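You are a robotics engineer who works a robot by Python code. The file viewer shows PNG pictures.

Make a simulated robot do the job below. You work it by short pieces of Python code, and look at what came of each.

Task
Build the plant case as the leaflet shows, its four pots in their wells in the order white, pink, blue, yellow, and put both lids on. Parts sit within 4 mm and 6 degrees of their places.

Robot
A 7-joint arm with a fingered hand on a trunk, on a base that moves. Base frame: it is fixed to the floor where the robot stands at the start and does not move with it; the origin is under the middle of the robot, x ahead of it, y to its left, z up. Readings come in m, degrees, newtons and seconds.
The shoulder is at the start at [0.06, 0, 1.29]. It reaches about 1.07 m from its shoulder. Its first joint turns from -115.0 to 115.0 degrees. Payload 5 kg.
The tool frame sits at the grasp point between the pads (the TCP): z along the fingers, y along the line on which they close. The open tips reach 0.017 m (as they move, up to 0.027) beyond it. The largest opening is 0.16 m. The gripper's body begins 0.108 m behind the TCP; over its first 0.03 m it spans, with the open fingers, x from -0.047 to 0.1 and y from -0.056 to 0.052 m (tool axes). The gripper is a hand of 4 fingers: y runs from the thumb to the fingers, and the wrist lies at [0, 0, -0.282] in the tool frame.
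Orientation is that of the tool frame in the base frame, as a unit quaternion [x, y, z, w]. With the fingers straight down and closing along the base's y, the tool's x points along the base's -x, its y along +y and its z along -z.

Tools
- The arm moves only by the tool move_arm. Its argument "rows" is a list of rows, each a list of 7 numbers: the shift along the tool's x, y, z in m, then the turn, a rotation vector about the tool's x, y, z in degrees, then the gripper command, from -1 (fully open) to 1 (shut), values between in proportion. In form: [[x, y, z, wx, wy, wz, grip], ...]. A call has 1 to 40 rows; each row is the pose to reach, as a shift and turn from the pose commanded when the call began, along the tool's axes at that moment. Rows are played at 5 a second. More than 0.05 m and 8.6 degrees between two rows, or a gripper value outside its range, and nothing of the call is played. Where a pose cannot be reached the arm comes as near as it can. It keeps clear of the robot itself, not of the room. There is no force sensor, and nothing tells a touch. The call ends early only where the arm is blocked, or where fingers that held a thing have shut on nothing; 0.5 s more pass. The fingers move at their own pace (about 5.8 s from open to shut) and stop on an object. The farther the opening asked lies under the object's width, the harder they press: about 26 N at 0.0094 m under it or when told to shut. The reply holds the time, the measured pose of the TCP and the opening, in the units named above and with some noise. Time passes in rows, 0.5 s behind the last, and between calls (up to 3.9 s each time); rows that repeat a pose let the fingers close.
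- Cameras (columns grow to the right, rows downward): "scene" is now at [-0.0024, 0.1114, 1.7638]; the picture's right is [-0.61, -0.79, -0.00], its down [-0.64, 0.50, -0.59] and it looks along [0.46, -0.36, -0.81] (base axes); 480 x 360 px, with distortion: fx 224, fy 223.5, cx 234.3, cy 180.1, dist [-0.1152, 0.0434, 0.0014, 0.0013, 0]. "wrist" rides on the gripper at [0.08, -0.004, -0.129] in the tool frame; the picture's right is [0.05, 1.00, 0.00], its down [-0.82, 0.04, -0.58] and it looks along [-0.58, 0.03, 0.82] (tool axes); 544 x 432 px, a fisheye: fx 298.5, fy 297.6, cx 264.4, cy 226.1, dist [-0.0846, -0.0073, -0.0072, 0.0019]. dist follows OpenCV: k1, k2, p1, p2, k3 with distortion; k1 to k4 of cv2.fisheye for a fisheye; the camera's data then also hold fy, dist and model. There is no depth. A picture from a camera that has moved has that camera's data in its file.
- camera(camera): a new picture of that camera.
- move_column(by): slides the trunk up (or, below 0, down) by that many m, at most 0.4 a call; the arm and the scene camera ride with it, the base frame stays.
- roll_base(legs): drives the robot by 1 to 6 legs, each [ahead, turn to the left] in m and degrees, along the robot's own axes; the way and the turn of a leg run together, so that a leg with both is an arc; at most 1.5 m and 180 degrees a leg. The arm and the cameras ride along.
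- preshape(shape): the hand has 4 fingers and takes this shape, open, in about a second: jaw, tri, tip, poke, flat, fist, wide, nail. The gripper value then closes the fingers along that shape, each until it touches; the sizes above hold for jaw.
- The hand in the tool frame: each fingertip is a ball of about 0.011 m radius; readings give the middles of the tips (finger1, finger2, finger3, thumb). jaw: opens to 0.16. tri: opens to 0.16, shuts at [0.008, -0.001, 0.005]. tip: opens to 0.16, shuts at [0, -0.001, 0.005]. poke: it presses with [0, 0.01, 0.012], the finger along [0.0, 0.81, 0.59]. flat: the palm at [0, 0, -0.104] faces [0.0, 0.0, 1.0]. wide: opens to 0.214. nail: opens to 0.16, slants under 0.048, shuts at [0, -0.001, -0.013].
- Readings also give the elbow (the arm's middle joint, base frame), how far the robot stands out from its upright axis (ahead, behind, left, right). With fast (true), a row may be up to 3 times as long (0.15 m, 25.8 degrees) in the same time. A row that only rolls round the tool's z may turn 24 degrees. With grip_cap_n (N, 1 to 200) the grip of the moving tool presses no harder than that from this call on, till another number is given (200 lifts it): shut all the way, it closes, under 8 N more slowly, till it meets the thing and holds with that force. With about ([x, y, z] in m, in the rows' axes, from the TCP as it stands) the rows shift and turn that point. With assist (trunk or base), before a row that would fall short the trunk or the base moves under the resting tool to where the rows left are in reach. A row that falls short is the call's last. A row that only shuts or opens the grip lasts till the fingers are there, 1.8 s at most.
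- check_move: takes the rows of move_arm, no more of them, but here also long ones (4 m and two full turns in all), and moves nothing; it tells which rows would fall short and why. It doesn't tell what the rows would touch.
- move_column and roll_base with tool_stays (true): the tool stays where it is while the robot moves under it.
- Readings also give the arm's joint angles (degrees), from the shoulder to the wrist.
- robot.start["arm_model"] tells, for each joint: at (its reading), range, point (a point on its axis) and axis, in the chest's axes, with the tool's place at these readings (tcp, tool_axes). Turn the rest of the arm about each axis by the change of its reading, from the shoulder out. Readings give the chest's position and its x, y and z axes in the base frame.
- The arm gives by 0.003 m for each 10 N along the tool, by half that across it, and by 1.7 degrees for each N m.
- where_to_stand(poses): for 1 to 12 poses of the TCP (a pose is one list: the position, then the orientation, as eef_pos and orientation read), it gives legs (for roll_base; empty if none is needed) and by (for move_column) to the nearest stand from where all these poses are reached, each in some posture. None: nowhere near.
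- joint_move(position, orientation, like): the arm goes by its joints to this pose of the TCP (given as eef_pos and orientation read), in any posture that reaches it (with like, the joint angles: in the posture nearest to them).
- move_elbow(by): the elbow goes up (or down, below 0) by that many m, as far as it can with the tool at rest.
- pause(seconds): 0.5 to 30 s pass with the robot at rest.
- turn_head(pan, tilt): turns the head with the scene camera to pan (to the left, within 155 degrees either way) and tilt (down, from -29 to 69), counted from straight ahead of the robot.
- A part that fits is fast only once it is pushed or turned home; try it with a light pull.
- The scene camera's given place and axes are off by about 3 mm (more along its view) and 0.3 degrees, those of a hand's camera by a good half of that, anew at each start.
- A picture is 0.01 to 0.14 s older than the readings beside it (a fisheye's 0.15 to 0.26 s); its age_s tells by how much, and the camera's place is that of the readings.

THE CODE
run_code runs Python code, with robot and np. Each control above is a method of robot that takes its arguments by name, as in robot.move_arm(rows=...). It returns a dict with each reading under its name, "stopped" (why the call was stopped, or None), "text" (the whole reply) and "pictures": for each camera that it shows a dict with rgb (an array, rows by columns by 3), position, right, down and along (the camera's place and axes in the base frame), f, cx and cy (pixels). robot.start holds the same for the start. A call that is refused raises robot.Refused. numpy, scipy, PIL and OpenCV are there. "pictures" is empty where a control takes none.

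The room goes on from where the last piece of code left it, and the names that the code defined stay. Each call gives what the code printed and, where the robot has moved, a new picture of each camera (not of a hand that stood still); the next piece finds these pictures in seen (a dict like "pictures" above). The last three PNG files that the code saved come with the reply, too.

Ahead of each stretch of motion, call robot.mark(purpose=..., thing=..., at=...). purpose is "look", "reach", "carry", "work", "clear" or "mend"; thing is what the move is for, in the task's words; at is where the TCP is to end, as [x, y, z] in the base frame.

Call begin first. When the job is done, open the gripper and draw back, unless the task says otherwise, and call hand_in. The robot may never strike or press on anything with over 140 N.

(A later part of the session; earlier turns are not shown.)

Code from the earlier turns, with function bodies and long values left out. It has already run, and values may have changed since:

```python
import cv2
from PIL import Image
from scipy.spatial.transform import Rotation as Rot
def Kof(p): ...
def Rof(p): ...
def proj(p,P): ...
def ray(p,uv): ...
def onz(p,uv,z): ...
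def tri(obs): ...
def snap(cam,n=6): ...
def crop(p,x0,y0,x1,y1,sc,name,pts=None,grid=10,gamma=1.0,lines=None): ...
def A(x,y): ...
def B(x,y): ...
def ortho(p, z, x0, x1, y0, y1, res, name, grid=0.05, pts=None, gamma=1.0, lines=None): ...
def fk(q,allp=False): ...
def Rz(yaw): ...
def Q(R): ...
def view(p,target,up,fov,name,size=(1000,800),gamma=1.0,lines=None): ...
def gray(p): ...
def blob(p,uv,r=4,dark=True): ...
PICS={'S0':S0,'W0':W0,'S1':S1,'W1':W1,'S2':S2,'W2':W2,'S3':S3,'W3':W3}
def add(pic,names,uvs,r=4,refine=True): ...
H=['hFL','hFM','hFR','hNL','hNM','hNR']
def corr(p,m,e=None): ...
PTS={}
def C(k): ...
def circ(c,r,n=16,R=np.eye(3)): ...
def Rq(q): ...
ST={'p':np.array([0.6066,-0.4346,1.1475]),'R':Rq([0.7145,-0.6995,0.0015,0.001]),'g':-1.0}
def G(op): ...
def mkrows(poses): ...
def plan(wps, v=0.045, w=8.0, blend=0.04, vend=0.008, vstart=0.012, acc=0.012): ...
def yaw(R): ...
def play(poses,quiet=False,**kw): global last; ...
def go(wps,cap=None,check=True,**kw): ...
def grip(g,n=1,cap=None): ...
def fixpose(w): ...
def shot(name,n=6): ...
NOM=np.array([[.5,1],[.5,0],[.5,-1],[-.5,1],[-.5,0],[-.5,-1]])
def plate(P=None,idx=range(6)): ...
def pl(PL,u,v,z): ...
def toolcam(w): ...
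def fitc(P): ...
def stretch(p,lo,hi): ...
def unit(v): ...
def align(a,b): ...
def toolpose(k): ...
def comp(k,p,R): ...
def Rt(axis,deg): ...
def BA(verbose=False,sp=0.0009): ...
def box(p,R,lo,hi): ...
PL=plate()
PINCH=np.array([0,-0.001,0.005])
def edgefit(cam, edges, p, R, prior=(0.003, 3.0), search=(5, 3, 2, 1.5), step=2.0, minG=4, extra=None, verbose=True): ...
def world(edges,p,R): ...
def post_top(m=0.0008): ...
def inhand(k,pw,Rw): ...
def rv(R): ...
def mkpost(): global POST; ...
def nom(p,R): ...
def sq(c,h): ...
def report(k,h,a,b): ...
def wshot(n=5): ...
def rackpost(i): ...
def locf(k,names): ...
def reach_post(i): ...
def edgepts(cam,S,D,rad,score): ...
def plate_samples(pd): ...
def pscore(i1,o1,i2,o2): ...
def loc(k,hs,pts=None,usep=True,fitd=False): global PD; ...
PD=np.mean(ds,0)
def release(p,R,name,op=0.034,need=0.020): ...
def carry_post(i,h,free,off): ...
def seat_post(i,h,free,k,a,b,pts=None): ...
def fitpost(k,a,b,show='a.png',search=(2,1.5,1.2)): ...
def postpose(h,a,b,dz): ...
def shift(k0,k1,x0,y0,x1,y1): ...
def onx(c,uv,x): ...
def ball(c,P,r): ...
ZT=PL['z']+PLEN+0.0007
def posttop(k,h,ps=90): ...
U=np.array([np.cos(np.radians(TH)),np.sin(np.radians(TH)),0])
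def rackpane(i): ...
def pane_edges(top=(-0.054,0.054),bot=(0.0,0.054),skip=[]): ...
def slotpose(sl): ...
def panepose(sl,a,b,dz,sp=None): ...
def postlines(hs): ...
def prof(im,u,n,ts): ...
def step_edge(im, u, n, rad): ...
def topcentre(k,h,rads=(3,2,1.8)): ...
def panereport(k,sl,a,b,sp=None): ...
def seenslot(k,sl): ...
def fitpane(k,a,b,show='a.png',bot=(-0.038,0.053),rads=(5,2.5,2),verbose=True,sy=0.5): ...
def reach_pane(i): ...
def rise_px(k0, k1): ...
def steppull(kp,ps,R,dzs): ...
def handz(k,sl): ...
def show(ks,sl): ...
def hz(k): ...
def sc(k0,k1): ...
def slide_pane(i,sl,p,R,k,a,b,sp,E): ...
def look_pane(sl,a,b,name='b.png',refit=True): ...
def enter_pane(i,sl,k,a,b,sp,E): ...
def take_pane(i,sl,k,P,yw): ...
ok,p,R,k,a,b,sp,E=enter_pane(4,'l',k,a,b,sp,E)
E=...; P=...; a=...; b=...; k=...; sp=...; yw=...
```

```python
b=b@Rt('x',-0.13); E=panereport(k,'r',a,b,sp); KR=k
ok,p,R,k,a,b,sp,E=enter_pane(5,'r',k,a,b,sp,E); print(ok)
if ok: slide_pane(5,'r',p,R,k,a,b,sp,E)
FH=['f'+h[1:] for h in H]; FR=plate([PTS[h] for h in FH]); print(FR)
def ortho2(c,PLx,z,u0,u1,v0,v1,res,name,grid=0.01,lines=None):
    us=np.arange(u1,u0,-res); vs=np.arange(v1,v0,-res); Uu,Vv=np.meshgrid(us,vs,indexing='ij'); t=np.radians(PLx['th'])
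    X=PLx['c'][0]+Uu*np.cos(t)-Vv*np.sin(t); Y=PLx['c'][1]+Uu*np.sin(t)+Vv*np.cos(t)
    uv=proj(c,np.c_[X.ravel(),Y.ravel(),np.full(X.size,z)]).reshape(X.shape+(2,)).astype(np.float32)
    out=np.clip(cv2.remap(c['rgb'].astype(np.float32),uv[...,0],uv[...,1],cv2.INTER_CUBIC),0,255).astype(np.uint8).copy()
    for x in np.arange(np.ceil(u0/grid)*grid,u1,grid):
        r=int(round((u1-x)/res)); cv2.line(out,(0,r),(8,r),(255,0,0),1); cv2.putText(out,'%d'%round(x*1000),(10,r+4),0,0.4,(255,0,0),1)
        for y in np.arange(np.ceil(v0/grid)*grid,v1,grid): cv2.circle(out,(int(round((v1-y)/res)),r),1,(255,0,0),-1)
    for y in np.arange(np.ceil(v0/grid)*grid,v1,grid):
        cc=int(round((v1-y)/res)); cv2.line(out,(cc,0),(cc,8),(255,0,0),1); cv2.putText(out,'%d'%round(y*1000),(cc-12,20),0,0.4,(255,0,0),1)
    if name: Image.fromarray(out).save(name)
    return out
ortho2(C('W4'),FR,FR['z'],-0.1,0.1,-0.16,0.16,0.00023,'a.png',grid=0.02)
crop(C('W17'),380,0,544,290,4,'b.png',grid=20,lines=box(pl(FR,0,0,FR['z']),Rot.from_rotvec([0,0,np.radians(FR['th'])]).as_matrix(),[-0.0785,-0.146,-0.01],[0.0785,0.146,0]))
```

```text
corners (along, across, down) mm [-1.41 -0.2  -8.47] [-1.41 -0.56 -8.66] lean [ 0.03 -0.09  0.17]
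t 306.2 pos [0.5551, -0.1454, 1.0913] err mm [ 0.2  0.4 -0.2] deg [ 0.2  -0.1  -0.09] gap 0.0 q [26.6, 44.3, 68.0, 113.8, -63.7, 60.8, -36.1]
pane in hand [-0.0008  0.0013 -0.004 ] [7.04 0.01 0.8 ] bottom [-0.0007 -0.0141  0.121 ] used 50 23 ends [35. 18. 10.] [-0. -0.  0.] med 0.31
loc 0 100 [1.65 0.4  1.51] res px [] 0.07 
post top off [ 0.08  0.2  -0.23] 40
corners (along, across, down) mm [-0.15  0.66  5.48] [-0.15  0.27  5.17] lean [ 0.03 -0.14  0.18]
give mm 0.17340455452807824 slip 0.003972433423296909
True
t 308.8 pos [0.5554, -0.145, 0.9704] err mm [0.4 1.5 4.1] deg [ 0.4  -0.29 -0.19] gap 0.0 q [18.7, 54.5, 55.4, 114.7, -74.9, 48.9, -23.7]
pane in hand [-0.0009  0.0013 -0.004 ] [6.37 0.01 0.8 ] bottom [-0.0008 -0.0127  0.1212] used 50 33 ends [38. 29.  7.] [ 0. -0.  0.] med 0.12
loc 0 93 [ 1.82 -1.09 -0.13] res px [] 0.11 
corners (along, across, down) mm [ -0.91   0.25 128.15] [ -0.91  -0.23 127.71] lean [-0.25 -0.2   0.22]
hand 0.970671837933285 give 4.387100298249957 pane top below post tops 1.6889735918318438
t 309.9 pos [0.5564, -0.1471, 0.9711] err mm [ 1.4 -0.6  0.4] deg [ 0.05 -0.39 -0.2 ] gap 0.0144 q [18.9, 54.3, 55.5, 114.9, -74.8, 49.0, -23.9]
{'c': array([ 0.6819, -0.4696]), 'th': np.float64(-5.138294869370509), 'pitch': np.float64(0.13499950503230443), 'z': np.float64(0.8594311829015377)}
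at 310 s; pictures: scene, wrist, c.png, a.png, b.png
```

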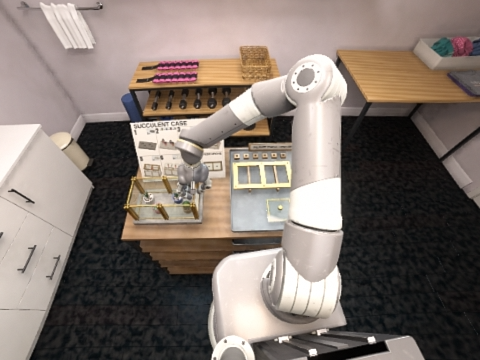

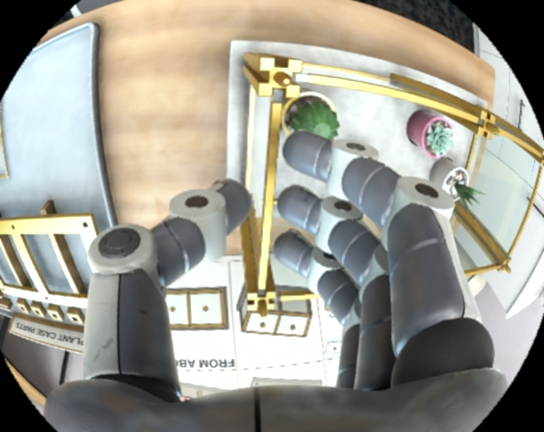

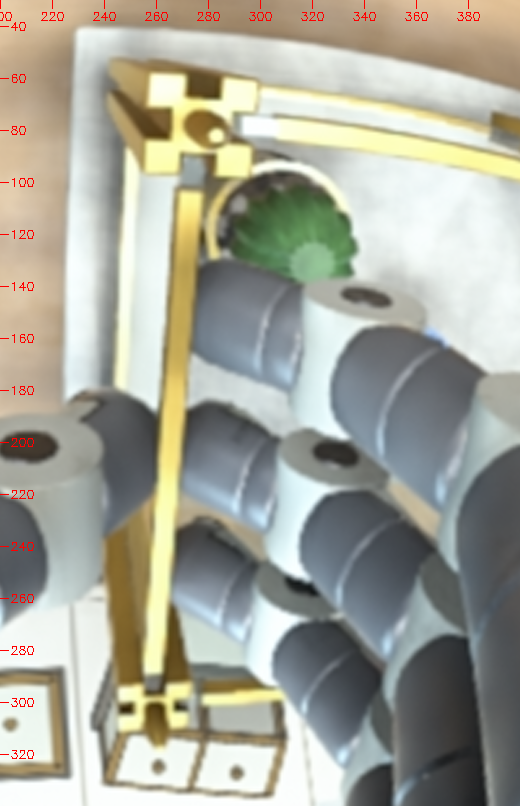

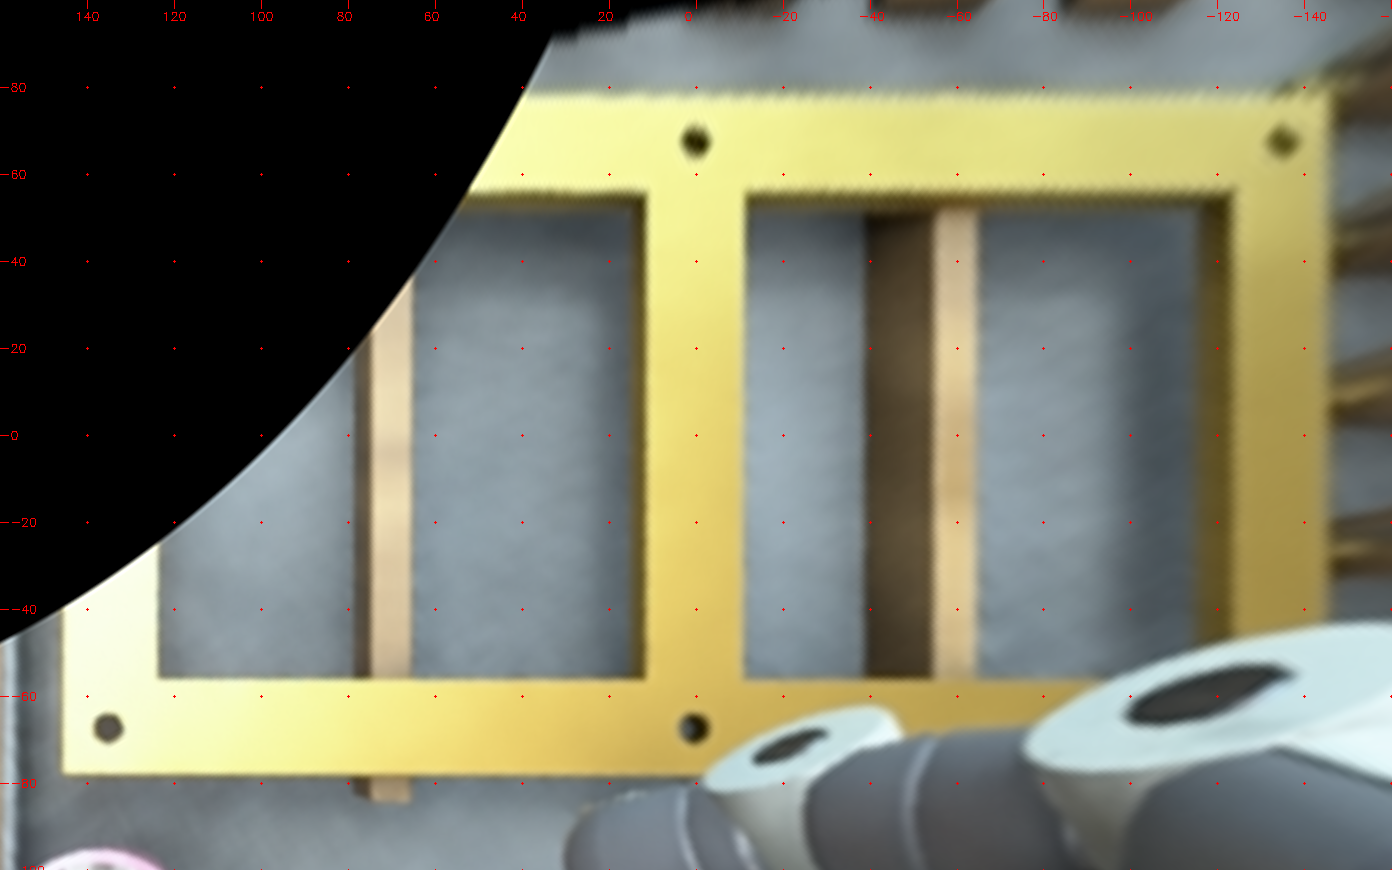

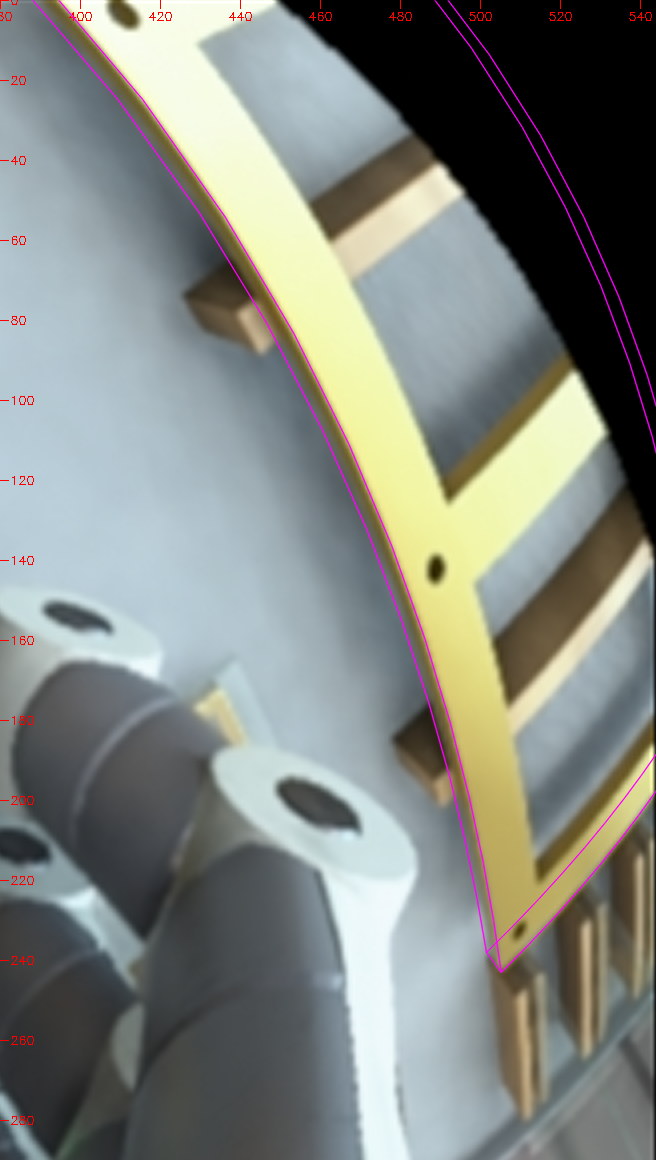

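```python
RF=Rz(180+FR['th'])@Rt('x',-3.8); PIN2=np.array([0,0,0.005])
P=pl(FR,0,0,FR['z']-0.0038); pg,Rg=nom(P-RF@PIN2,RF)
robot.mark(purpose='reach',thing='top frame',at=list(pg))
go([(ST['p']*[1,1,0]+[0,0,1.03],ST['R']),(np.array([0.6,-0.3,1.02]),None,G(0.036)),(pg+[0,0,0.075],Rg),(pg+[0,0,0.002],Rg)],blend=[0.025,0.08,0.035],vend=0.004)
k=wshot(6); print(last['fingertips']); locf(k,['fNM','fNL','fNR','fFM'])
def frame_edges():
    E=[]; o=(0.0785,0.146); i0,i1,iu=0.01125,0.12375,0.05625
    for s_ in(1,-1):
        E+=[([s_*o[0],-o[1],0],[s_*o[0],o[1],0]),([-o[0],s_*o[1],0],[o[0],s_*o[1],0])]
        E+=[([-iu,s_*i0,0],[iu,s_*i0,0]),([-iu,s_*i1,0],[iu,s_*i1,0]),([iu,s_*i0,0],[iu,s_*i1,0]),([-iu,s_*i0,0],[-iu,s_*i1,0])]
    return E
FE=frame_edges(); FHOLE={h:np.array([-n[0]*0.135,n[1]*0.135,0]) for h,n in zip(H,NOM)}
a,b=inhand(k,pl(FR,0,0,FR['z']),Rz(180+FR['th'])); print(a,rv(b))
def fl(a,b): return world(FE,a,b)+sum([circ(a+b@x,0.0033,12,b) for x in FHOLE.values()],[])
crop(toolcam(PICS[k]),0,20,544,350,2.6,'a.png',lines=fl(a,b),grid=50)
```

```text
t 313.1 pos [0.6822, -0.4696, 0.8619] err mm [ 1.4  0.6 -1.2] deg [ 0.31 -0.06 -0.07] gap 0.0341 q [43.5, 69.4, 45.4, 94.8, -75.3, 51.5, -67.1]
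[[0.0297, 0.0291, 0.0058], [0.0001, 0.0278, 0.0067], [-0.0307, 0.029, 0.0073], [0.0006, -0.0315, 0.0047]]
loc 3 0 [ 1.42 -0.85  2.  ] res px [ 0.01  0.01 -0.02  0.02  0.01 -0.02]  
[0.0017 0.0004 0.0045] [ 3.99  0.08 -0.08]
at 313 s; pictures: scene, wrist, a.png
```

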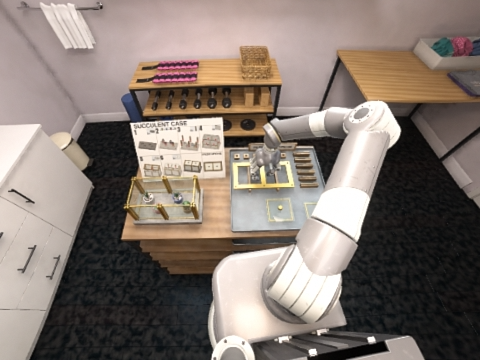

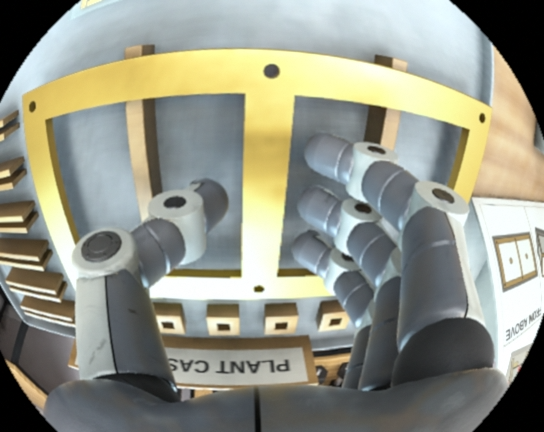

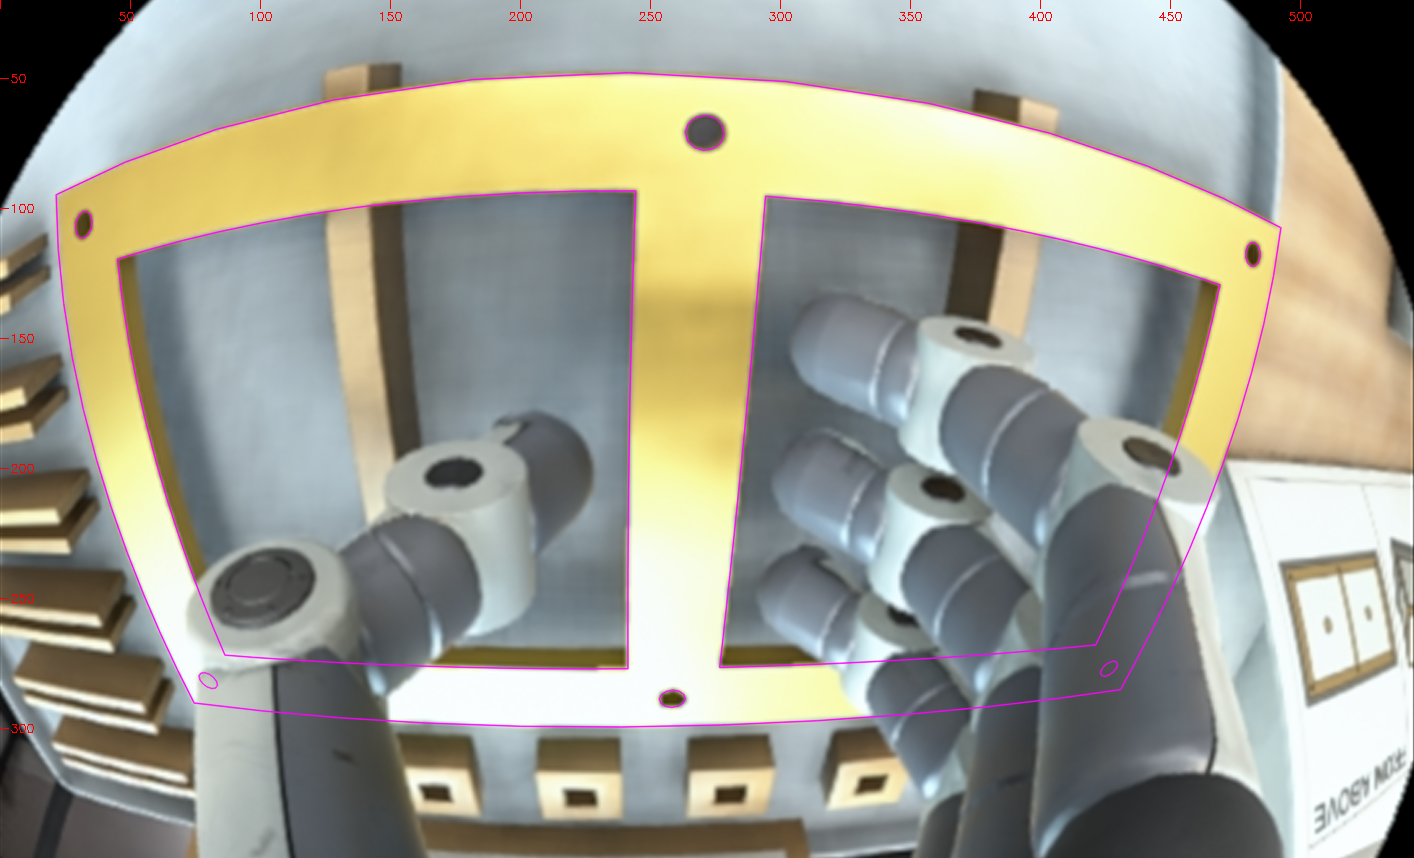

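```python
tc=toolcam(PICS[k]); print([ (t,np.round(proj(tc,a+b@[-0.05625,-0.02,t])[0],1)) for t in(0,0.006,0.008)], np.round(gray(PICS[k])[266:281,232:237].mean(1)))
def fitframe(k,a,b,show='a.png',search=(5,3,2)):
    tc=toolcam(PICS[k]); a,b=edgefit(tc,FE,a,b,prior=(0.004,4),search=search,step=4); print('frame in hand',a,rv(b))
    if show: crop(tc,0,20,544,350,2.6,show,lines=fl(a,b),grid=50)
    return a,b
a,b=fitframe(k,a,b,None,search=(2,1.5))
pg=ST['p']+ST['R']@(a-np.array([0.0002,0.0002,0.0012]))
r=play([(pg,Rg,G(0.033))]+[(pg,Rg,1)]*5,grip_cap_n=26); print(r['fingertips'])
k=wshot(6); a,b=fitframe(k,[0.0002,0.0002,0.0012],b,None)
robot.mark(purpose='carry',thing='top frame',at=list(pl(PL,0,0,ZT+0.009)))
go([(pg+[0,0,0.02],Rg)],vstart=0.003,vend=0.005,acc=0.002)
k=wshot(6); a,b=fitframe(k,a,b); print(last['fingertips'])
```

```text
[(0, array([227.5, 277.1])), (0.006, array([227.7, 270.6])), (0.008, array([227.7, 268.4]))] [152. 150. 137. 112.  82.  73.  76.  77.  75.  80. 123. 188. 232. 248. 252.]
fit: used 533 of 636 median px 0.28
frame in hand [0.0016 0.0004 0.0049] [ 4.11 -0.09  0.01]
t 315.8 pos [0.6812, -0.4699, 0.8586] err mm [ 1.7 -0.3 -0.8] deg [ 0.31 -0.18 -0.07] gap 0.0163 q [43.4, 69.6, 45.1, 94.9, -75.5, 51.0, -66.7]
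[[0.0302, 0.0187, 0.0056], [-0.0002, 0.0191, 0.0059], [-0.0299, 0.0188, 0.007], [0.0004, -0.0207, 0.0034]]
fit: used 520 of 639 median px 0.29
frame in hand [-0.0004  0.0003 -0.0004] [ 4.12 -0.08  0.24]
t 317.8 pos [0.6811, -0.4688, 0.8784] err mm [ 1.6  0.8 -1. ] deg [ 0.31 -0.18 -0.07] gap 0.0163 q [44.0, 67.4, 46.1, 95.9, -74.2, 52.2, -67.6]
fit: used 517 of 642 median px 0.27
frame in hand [-0.0003  0.0004 -0.0006] [4.4  0.02 0.38]
[[0.0302, 0.0187, 0.0056], [-0.0002, 0.0191, 0.0059], [-0.0299, 0.0188, 0.007], [0.0004, -0.0207, 0.0034]]
at 318 s; pictures: scene, wrist, a.png
```

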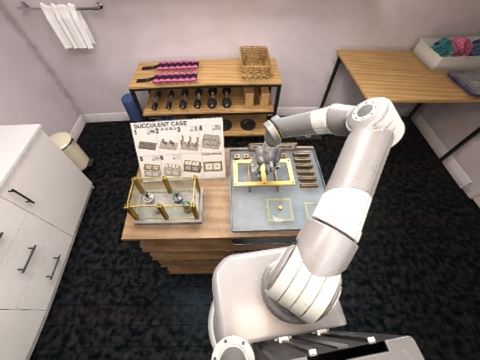

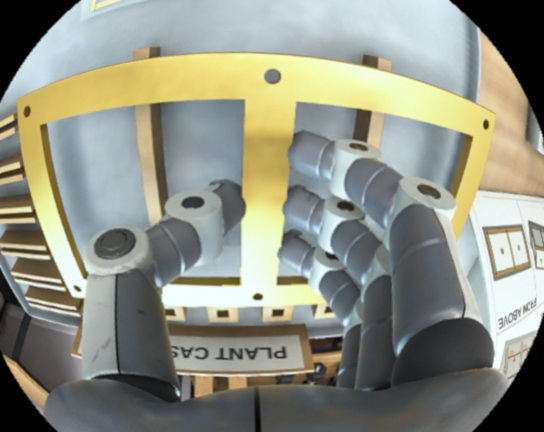

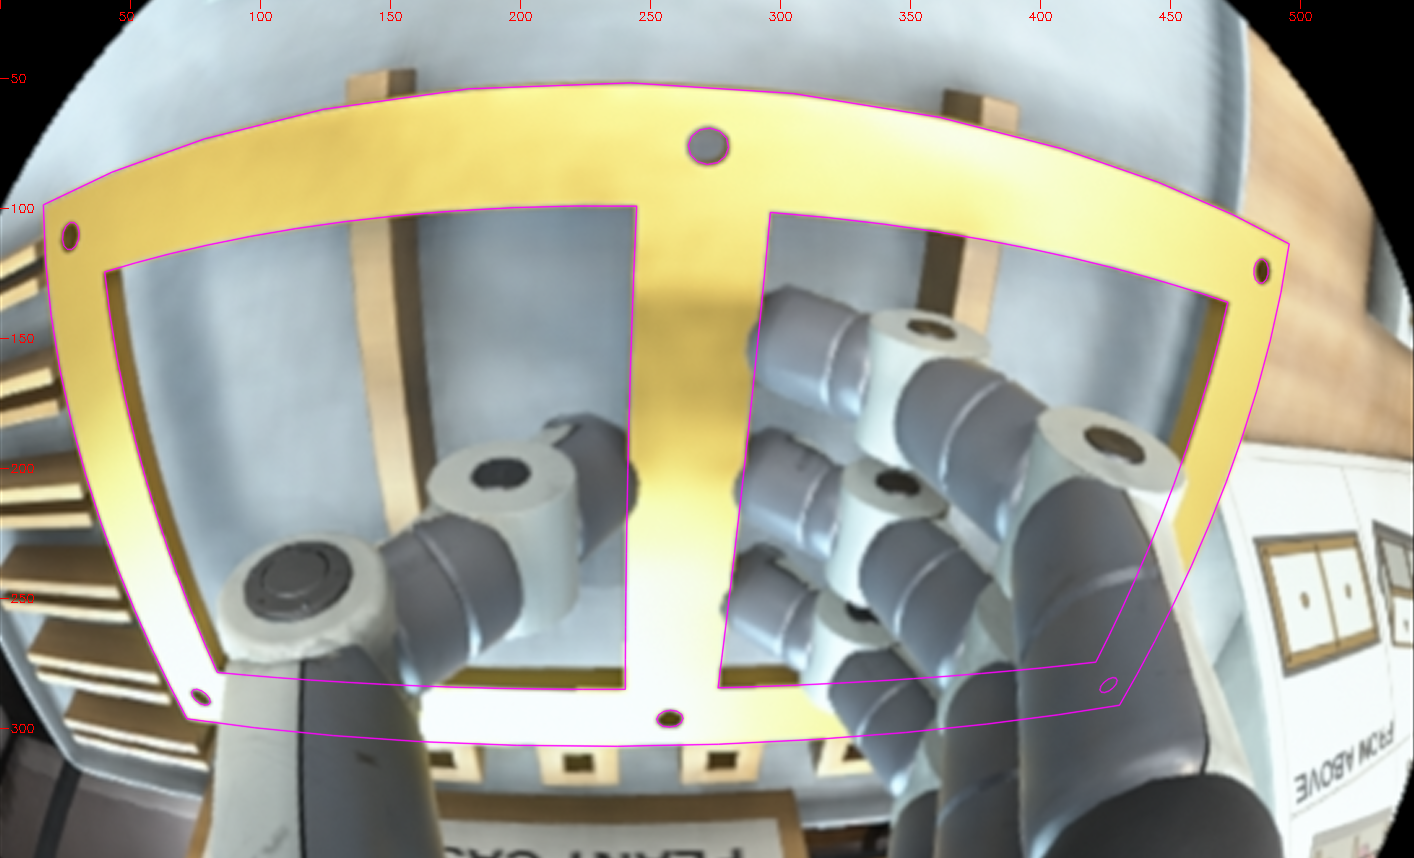

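```python
FT=0.007
def framepose(a,b,dz,off=(0,0)):
    R=Rz(180+PL['th'])@b.T; return pl(PL,0,0,ZT+FT+dz)+[off[0],off[1],0]-R@a,R
p,R=nom(*framepose(a,b,0.02))
go([([0.60,-0.46,1.04],R),(p*[1,1,0]+[0,0,1.04],R),(p,R)],blend=[0.07,0.02],v=0.03,vstart=0.004,vend=0.003,acc=0.004)
k=wshot(8); a,b=fitframe(k,a,b,None); loc(k,[]); print(last['fingertips'])
def framereport(k,a,b):
    pt,Rt_=toolpose(k); E=np.array([pt+Rt_@(a+b@(FHOLE[h]+[0,0,FT]))-pl(PL,*(n*0.135),ZT) for h,n in zip(H,NOM)]); print('holes - posts mm\n',np.round(E*1000,1)); return E
E=framereport(k,a,b)
S_,D_=plate_samples(PD); crop(C(k),0,20,544,350,2.6,'a.png',pts=list(S_[::3])+[pl(PL,*(n*0.135),ZT+0.013) for n in NOM],grid=50)
crop(C(k),250,55,295,100,14,'b.png',pts=[pl(PL,-0.0675,0,ZT+0.013)])
```

```text
t 323.8 pos [0.5691, -0.0101, 1.0026] err mm [ 0.6  0.9 -0.7] deg [ 0.18 -0.01  0.02] gap 0.016 q [0.0, 57.6, 55.1, 96.8, -71.5, 61.6, -25.2]
fit: used 537 of 643 median px 0.32
frame in hand [-0.0002  0.0002 -0.0005] [3.61 0.06 0.33]
loc 0 90 [1.84 0.3  1.24] res px [] 0.08 
[[0.0302, 0.0187, 0.0056], [-0.0002, 0.0191, 0.0059], [-0.03, 0.017, 0.0059], [0.0004, -0.0207, 0.0034]]
holes - posts mm
 [[ 1.5  0.8 23.4]
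 [ 1.5  0.8 21.3]
 [ 1.5  0.9 19.2]
 [ 1.5  0.9 23.1]
 [ 1.5  0.9 21. ]
 [ 1.5  0.9 18.9]]
at 324 s; pictures: scene, wrist, a.png, b.png
```

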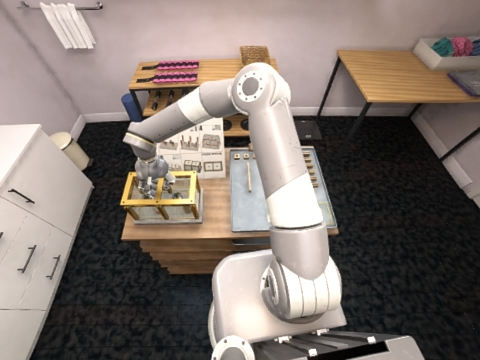

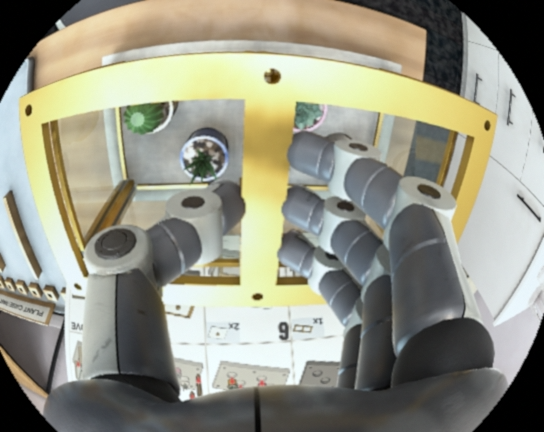

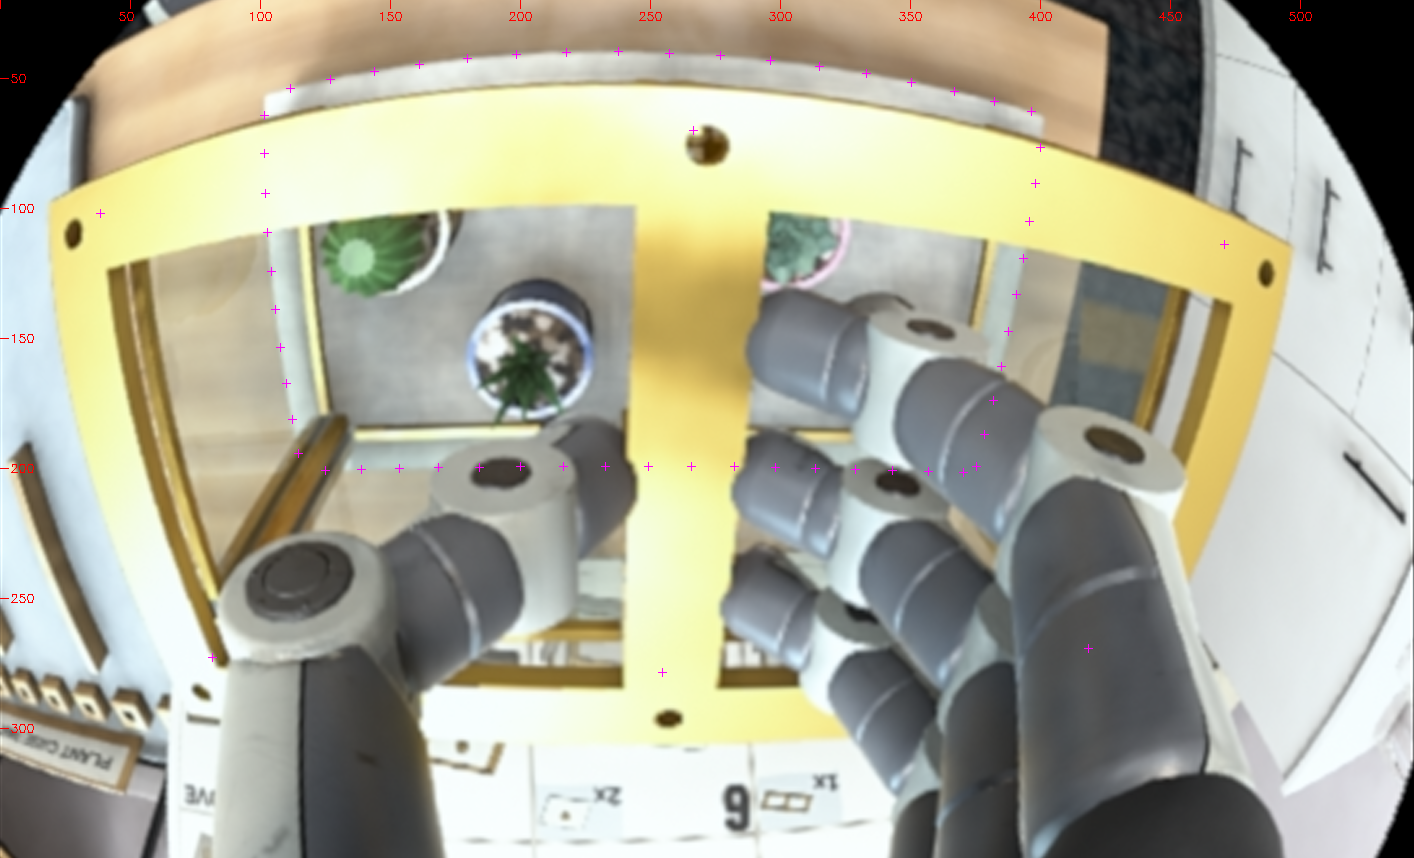

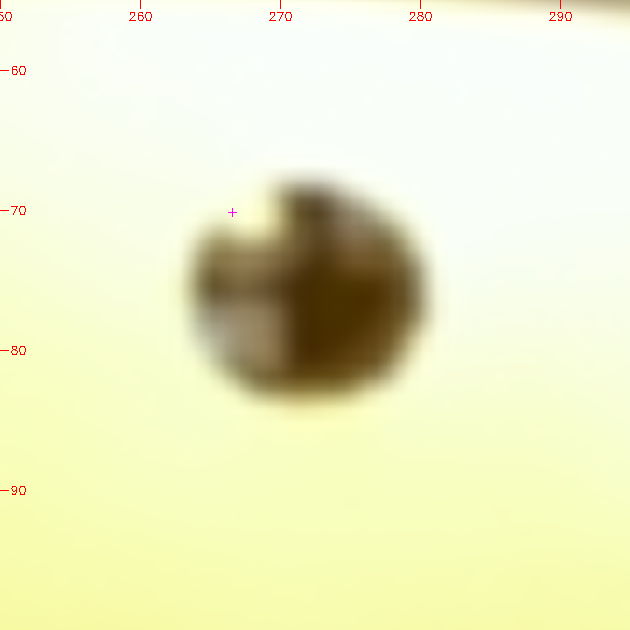

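```python
p,R=comp(k,*framepose(a,b,0.0,(0.0,0.0004)))
robot.mark(purpose='work',thing='top frame',at=list(p))
go([(p+[0,0,0.016],R),(p+[0,0,0.0105],R)],blend=0.002,v=0.003,vstart=0.002,vend=0.002)
k=wshot(8); a,b=fitframe(k,a,b,None); loc(k,[]); E=framereport(k,a,b)
crop(C(k),250,55,295,100,10,'b.png',pts=[pl(PL,-0.0675,0,ZT+0.013)])
```

```text
t 324.9 pos [0.5679, -0.011, 0.9912] err mm [ 0.9  0.3 -1.4] deg [ 0.25 -0.17  0.12] gap 0.016 q [-1.0, 58.3, 53.9, 96.4, -72.0, 61.5, -24.8]
fit: used 533 of 644 median px 0.3
frame in hand [-0.0002  0.0002 -0.0005] [3.59 0.04 0.33]
loc 0 82 [1.25 0.19 1.95] res px [] 0.08 
holes - posts mm
 [[-0.4 -0.3 10.6]
 [-0.4 -0.3 10.5]
 [-0.4 -0.3 10.3]
 [-0.4 -0.3 10.4]
 [-0.4 -0.3 10.3]
 [-0.4 -0.3 10.2]]
at 325 s; pictures: scene, wrist, b.png
```

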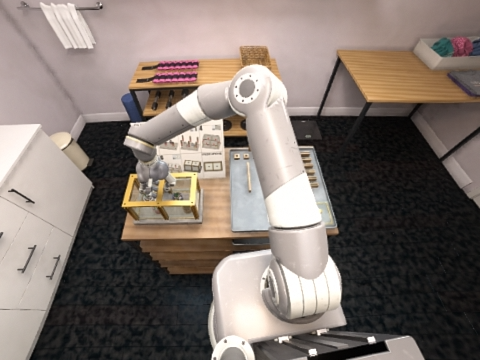

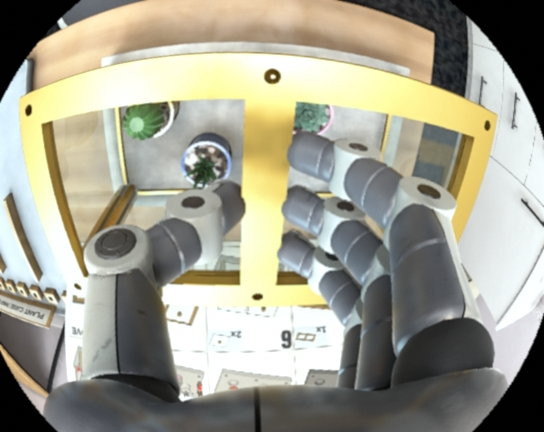

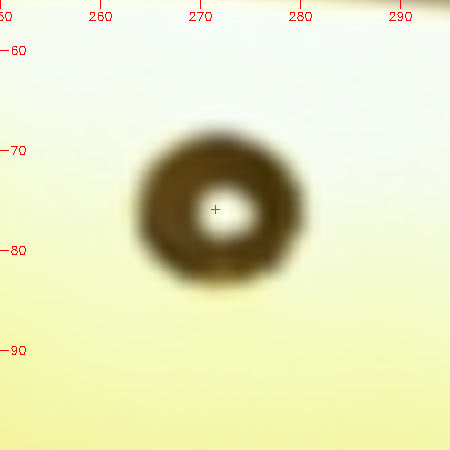

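```python
p=p+[0.0004,0.0005,0]
go([(p+[0,0,0.008],R),(p-[0,0,0.005],R)],blend=0.001,v=0.003,vstart=0.002,vend=0.0015)
kfp=k=wshot(8); a2,b2=fitframe(k,a,b,None); loc(k,[]); E=framereport(k,a2,b2); print(last['fingertips'],(toolpose(k)[0]-ST['p'])*1000)
crop(C(k),0,20,544,350,2.6,'a.png',pts=[pl(PL,*(n*0.135),ZT+0.013) for n in NOM],grid=50)
```

```text
t 326.3 pos [0.5678, -0.0103, 0.9827] err mm [0.4 0.5 5.6] deg [ 0.24 -0.28  0.  ] gap 0.0162 q [-1.6, 59.2, 53.1, 96.2, -72.4, 60.5, -24.0]
fit: used 533 of 644 median px 0.28
frame in hand [-0.0002  0.0002 -0.0011] [3.71 0.08 0.32]
loc 0 86 [1.72 0.04 0.62] res px [] 0.1 
holes - posts mm
 [[-0.1  0.3  1.4]
 [-0.1  0.3  1.2]
 [-0.2  0.3  1.1]
 [-0.1  0.4  1.1]
 [-0.1  0.4  0.9]
 [-0.1  0.4  0.8]]
[[0.0302, 0.0187, 0.0056], [-0.0002, 0.0191, 0.0059], [-0.03, 0.017, 0.0059], [0.0004, -0.0207, 0.0034]] [2.0782 0.6355 6.1946]
at 326 s; pictures: scene, wrist, a.png
```

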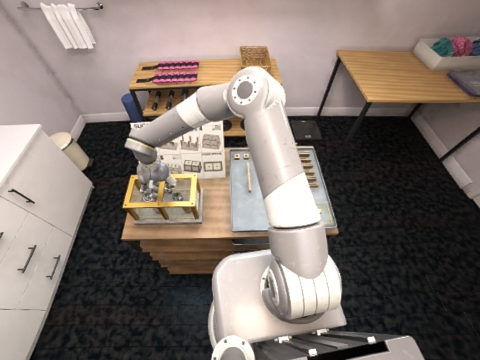

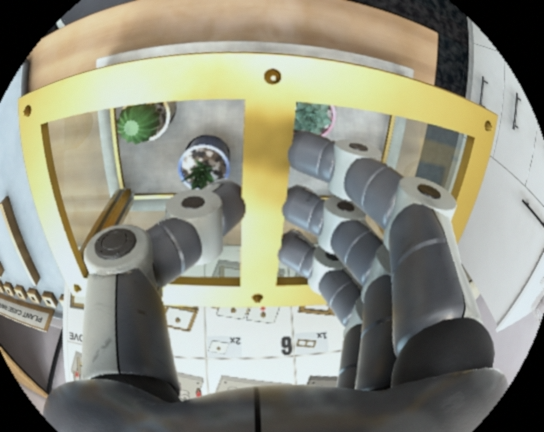

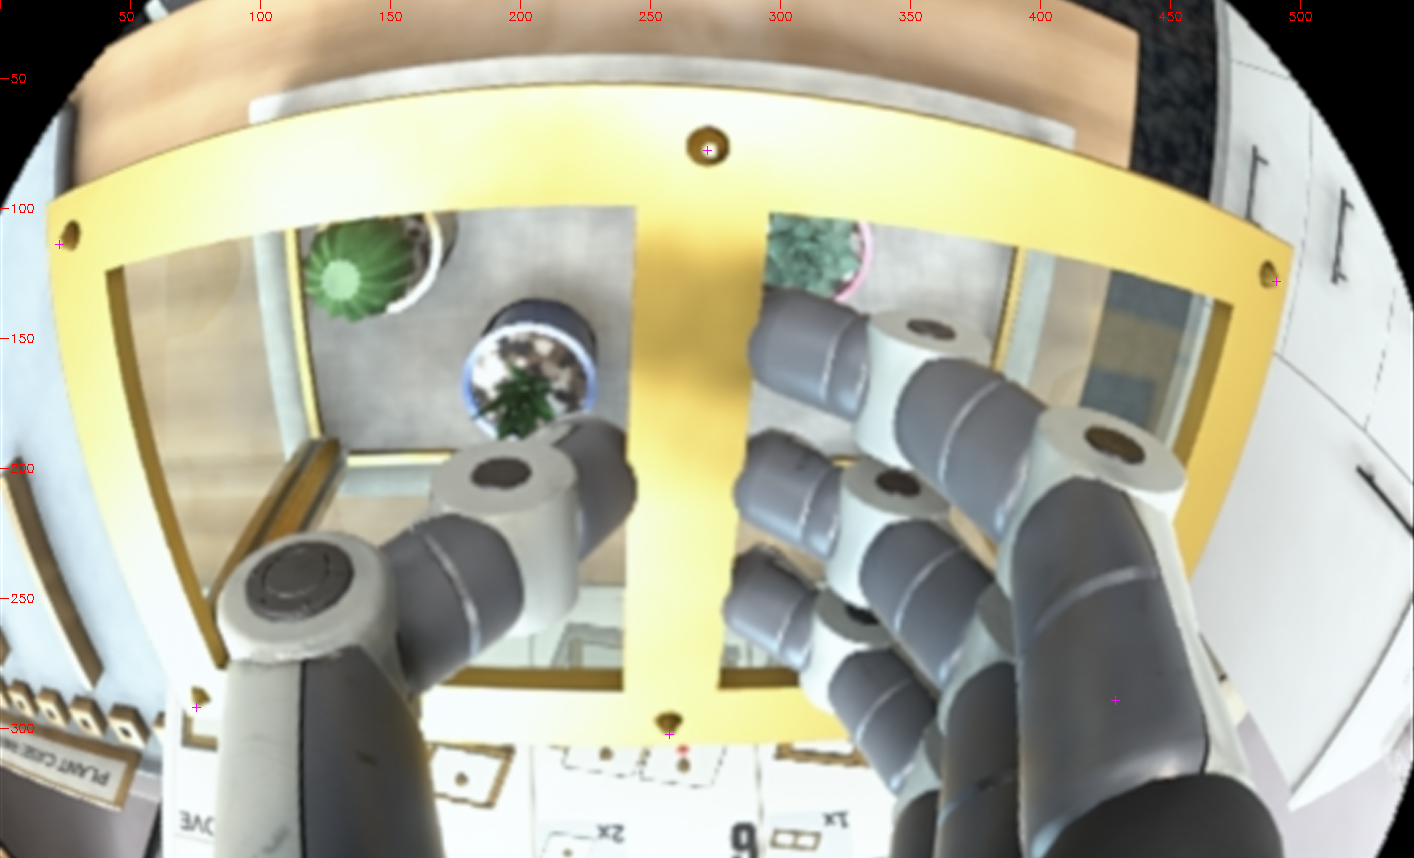

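```python
def fr_rise(k0,k1):
    l=shift(k0,k1,88,48,112,64); r_=shift(k0,k1,400,58,422,76); l2=shift(k0,k1,100,112,176,148); r2=shift(k0,k1,378,116,408,140)
    return np.round([l,r_,l2,r2],2)
for z in(0.9842,0.9858):
    if z<0.985: go([(ST['p']*[1,1,0]+[0,0,z],R)],v=0.004,vstart=0.003,vend=0.002)
    else: play([(ST['p']*[1,1,0]+[0,0,z],R,1)])
    k=wshot(8); a3,b3=fitframe(k,a,b,None); loc(k,[]); pt,Rt_=toolpose(k); print('frame over posts',((pt+Rt_@a3)[2]-ZT-FT)*1000,'hand-cmd',(pt-ST['p'])[2]*1000); print(fr_rise(kfp,k).tolist())
c=C(kfp); Pq=np.array([pl(PL,-0.087,-0.155,0.85),pl(PL,-0.087,0.155,0.85)]); print('1 mm rise',proj(c,Pq-[0,0,0.001])-proj(c,Pq))
```

```text
t 327.2 pos [0.5695, -0.0106, 0.9832] err mm [ 2.1  0.2 -1. ] deg [ 0.02 -0.16  0.01] gap 0.0162 q [-1.5, 59.0, 53.1, 96.2, -72.2, 60.7, -24.3]
fit: used 535 of 644 median px 0.29
frame in hand [-0.0003  0.0002 -0.0007] [3.58 0.02 0.24]
loc 0 84 [ 0.27 -0.11  0.74] res px [] 0.06 
frame over posts 1.2676176847285008 hand-cmd -0.24709832868075043
[[1.4199999570846558, -0.6299999952316284], [0.8899999856948853, 0.10000000149011612], [1.4199999570846558, -0.5299999713897705], [0.8899999856948853, 0.33000001311302185]]
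t 327.7 pos [0.569, -0.0115, 0.9869] err mm [ 1.6 -0.7  1.1] deg [ 0.13 -0.17  0.12] gap 0.0162 q [-1.5, 58.8, 53.3, 96.1, -72.0, 60.9, -24.6]
fit: used 538 of 644 median px 0.29
frame in hand [-0.0003  0.     -0.0006] [3.16 0.17 0.24]
loc 0 87 [ 1.35  1.13 -1.26] res px [] 0.09 
frame over posts 2.9019672897175948 hand-cmd -0.15381412631398916
[[1.3200000524520874, -0.7699999809265137], [-0.7300000190734863, -0.7200000286102295], [1.149999976158142, -1.7400000095367432], [-0.6700000166893005, -0.2800000011920929]]
1 mm rise [[ 0.4418 -0.1033]
 [-0.4893 -0.1428]]
at 328 s; pictures: scene, wrist
```

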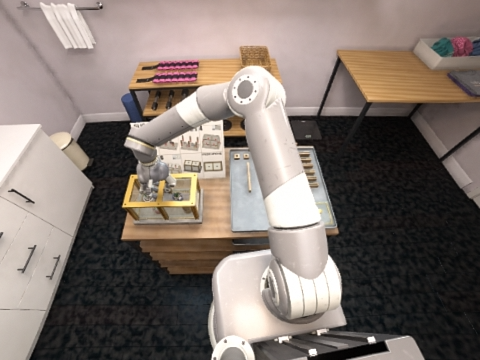

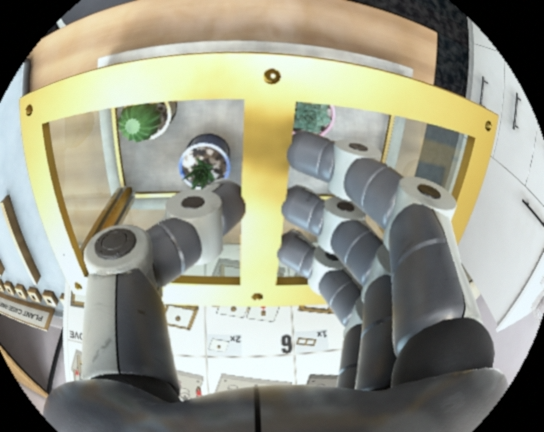

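```python
import inspect
k=wshot(6); s=shot('S40',8)
crop(C(k),0,0,544,432,2.2,'a.png',grid=50)
crop(s,0,0,480,360,2.6,'b.png',grid=50)
print([kk for kk in PICS if kk[0]=='S'])
```

```text
['S0', 'S1', 'S2', 'S3', 'S4', 'S5', 'S6', 'S7', 'S40']
at 328 s; pictures: a.png, b.png
```

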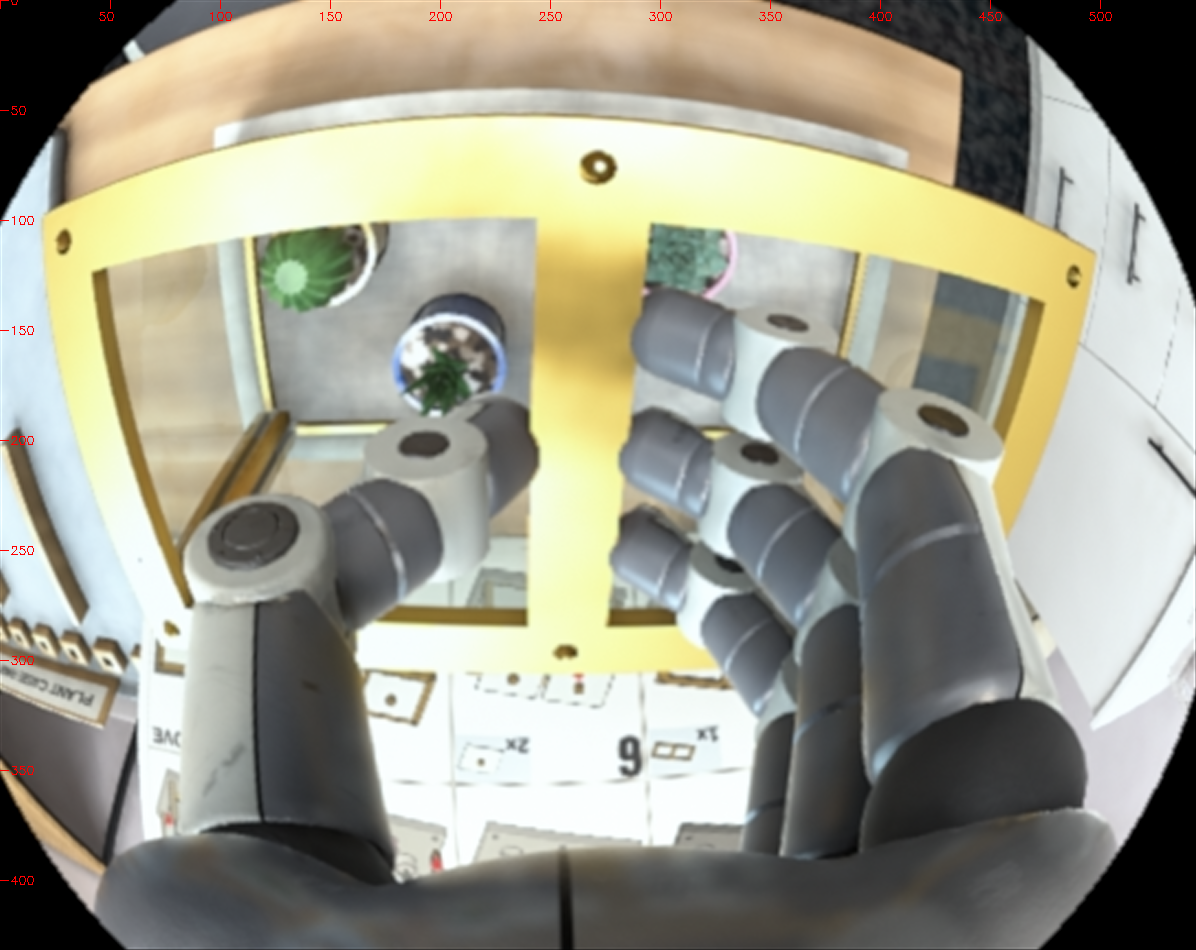

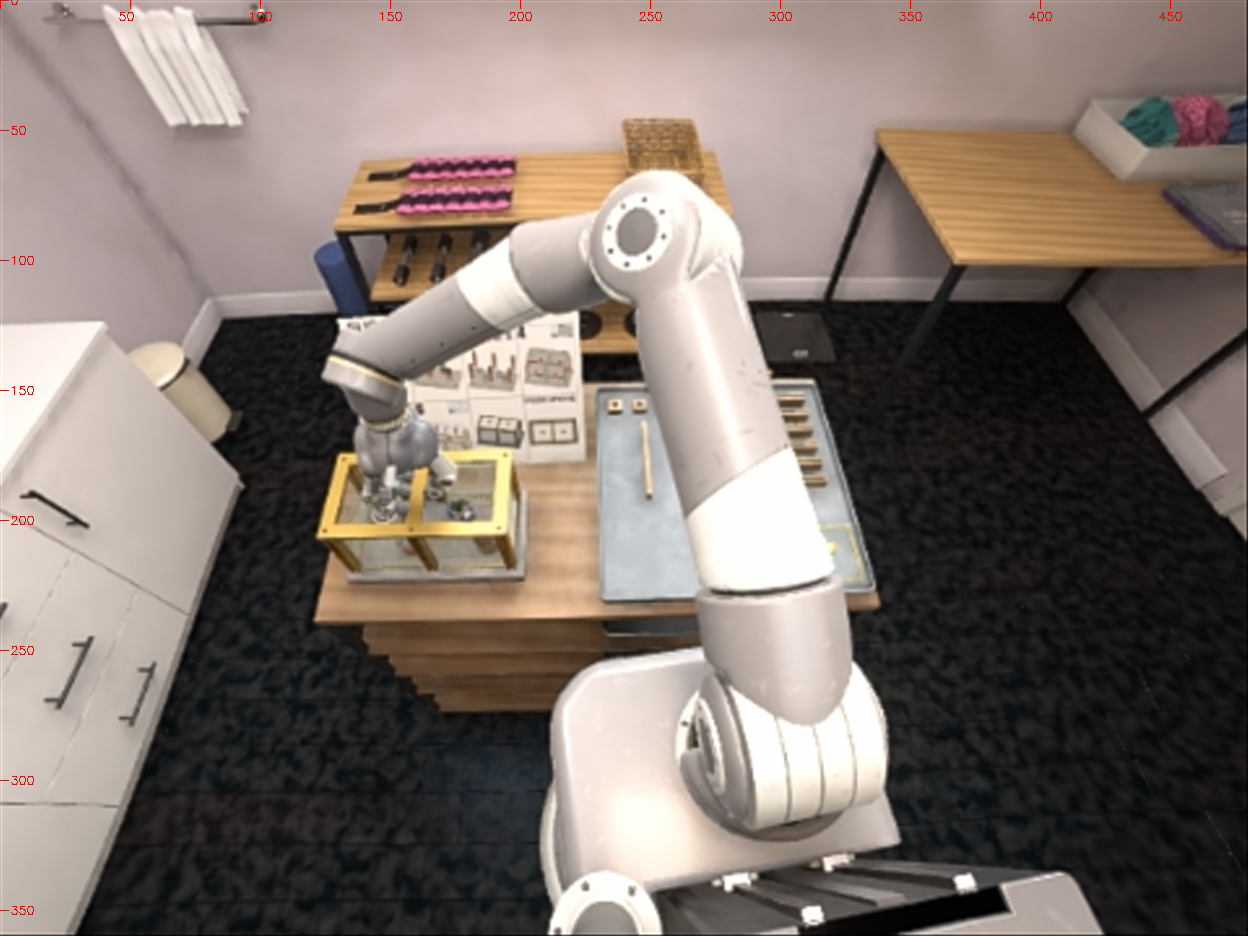

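```python
ks=[kk for kk in PICS if kk[0]=='W']
print(len(ks))
# contact sheet
def sheet(keys,name,cols=6,sc=0.45):
    ims=[]
    for kk in keys:
        im=cv2.resize(np.clip(PICS[kk]['rgb'],0,255).astype(np.uint8),None,fx=sc,fy=sc,interpolation=cv2.INTER_AREA).copy()
        cv2.putText(im,kk,(4,16),0,0.55,(255,0,0),2); ims.append(im)
    while len(ims)%cols: ims.append(np.zeros_like(ims[0]))
    Image.fromarray(np.vstack([np.hstack(ims[i:i+cols]) for i in range(0,len(ims),cols)])).save(name)
sheet(ks[:30],'a.png')
sheet(ks[-24:],'b.png')
```

```text
122
at 328 s; pictures: a.png, b.png
```

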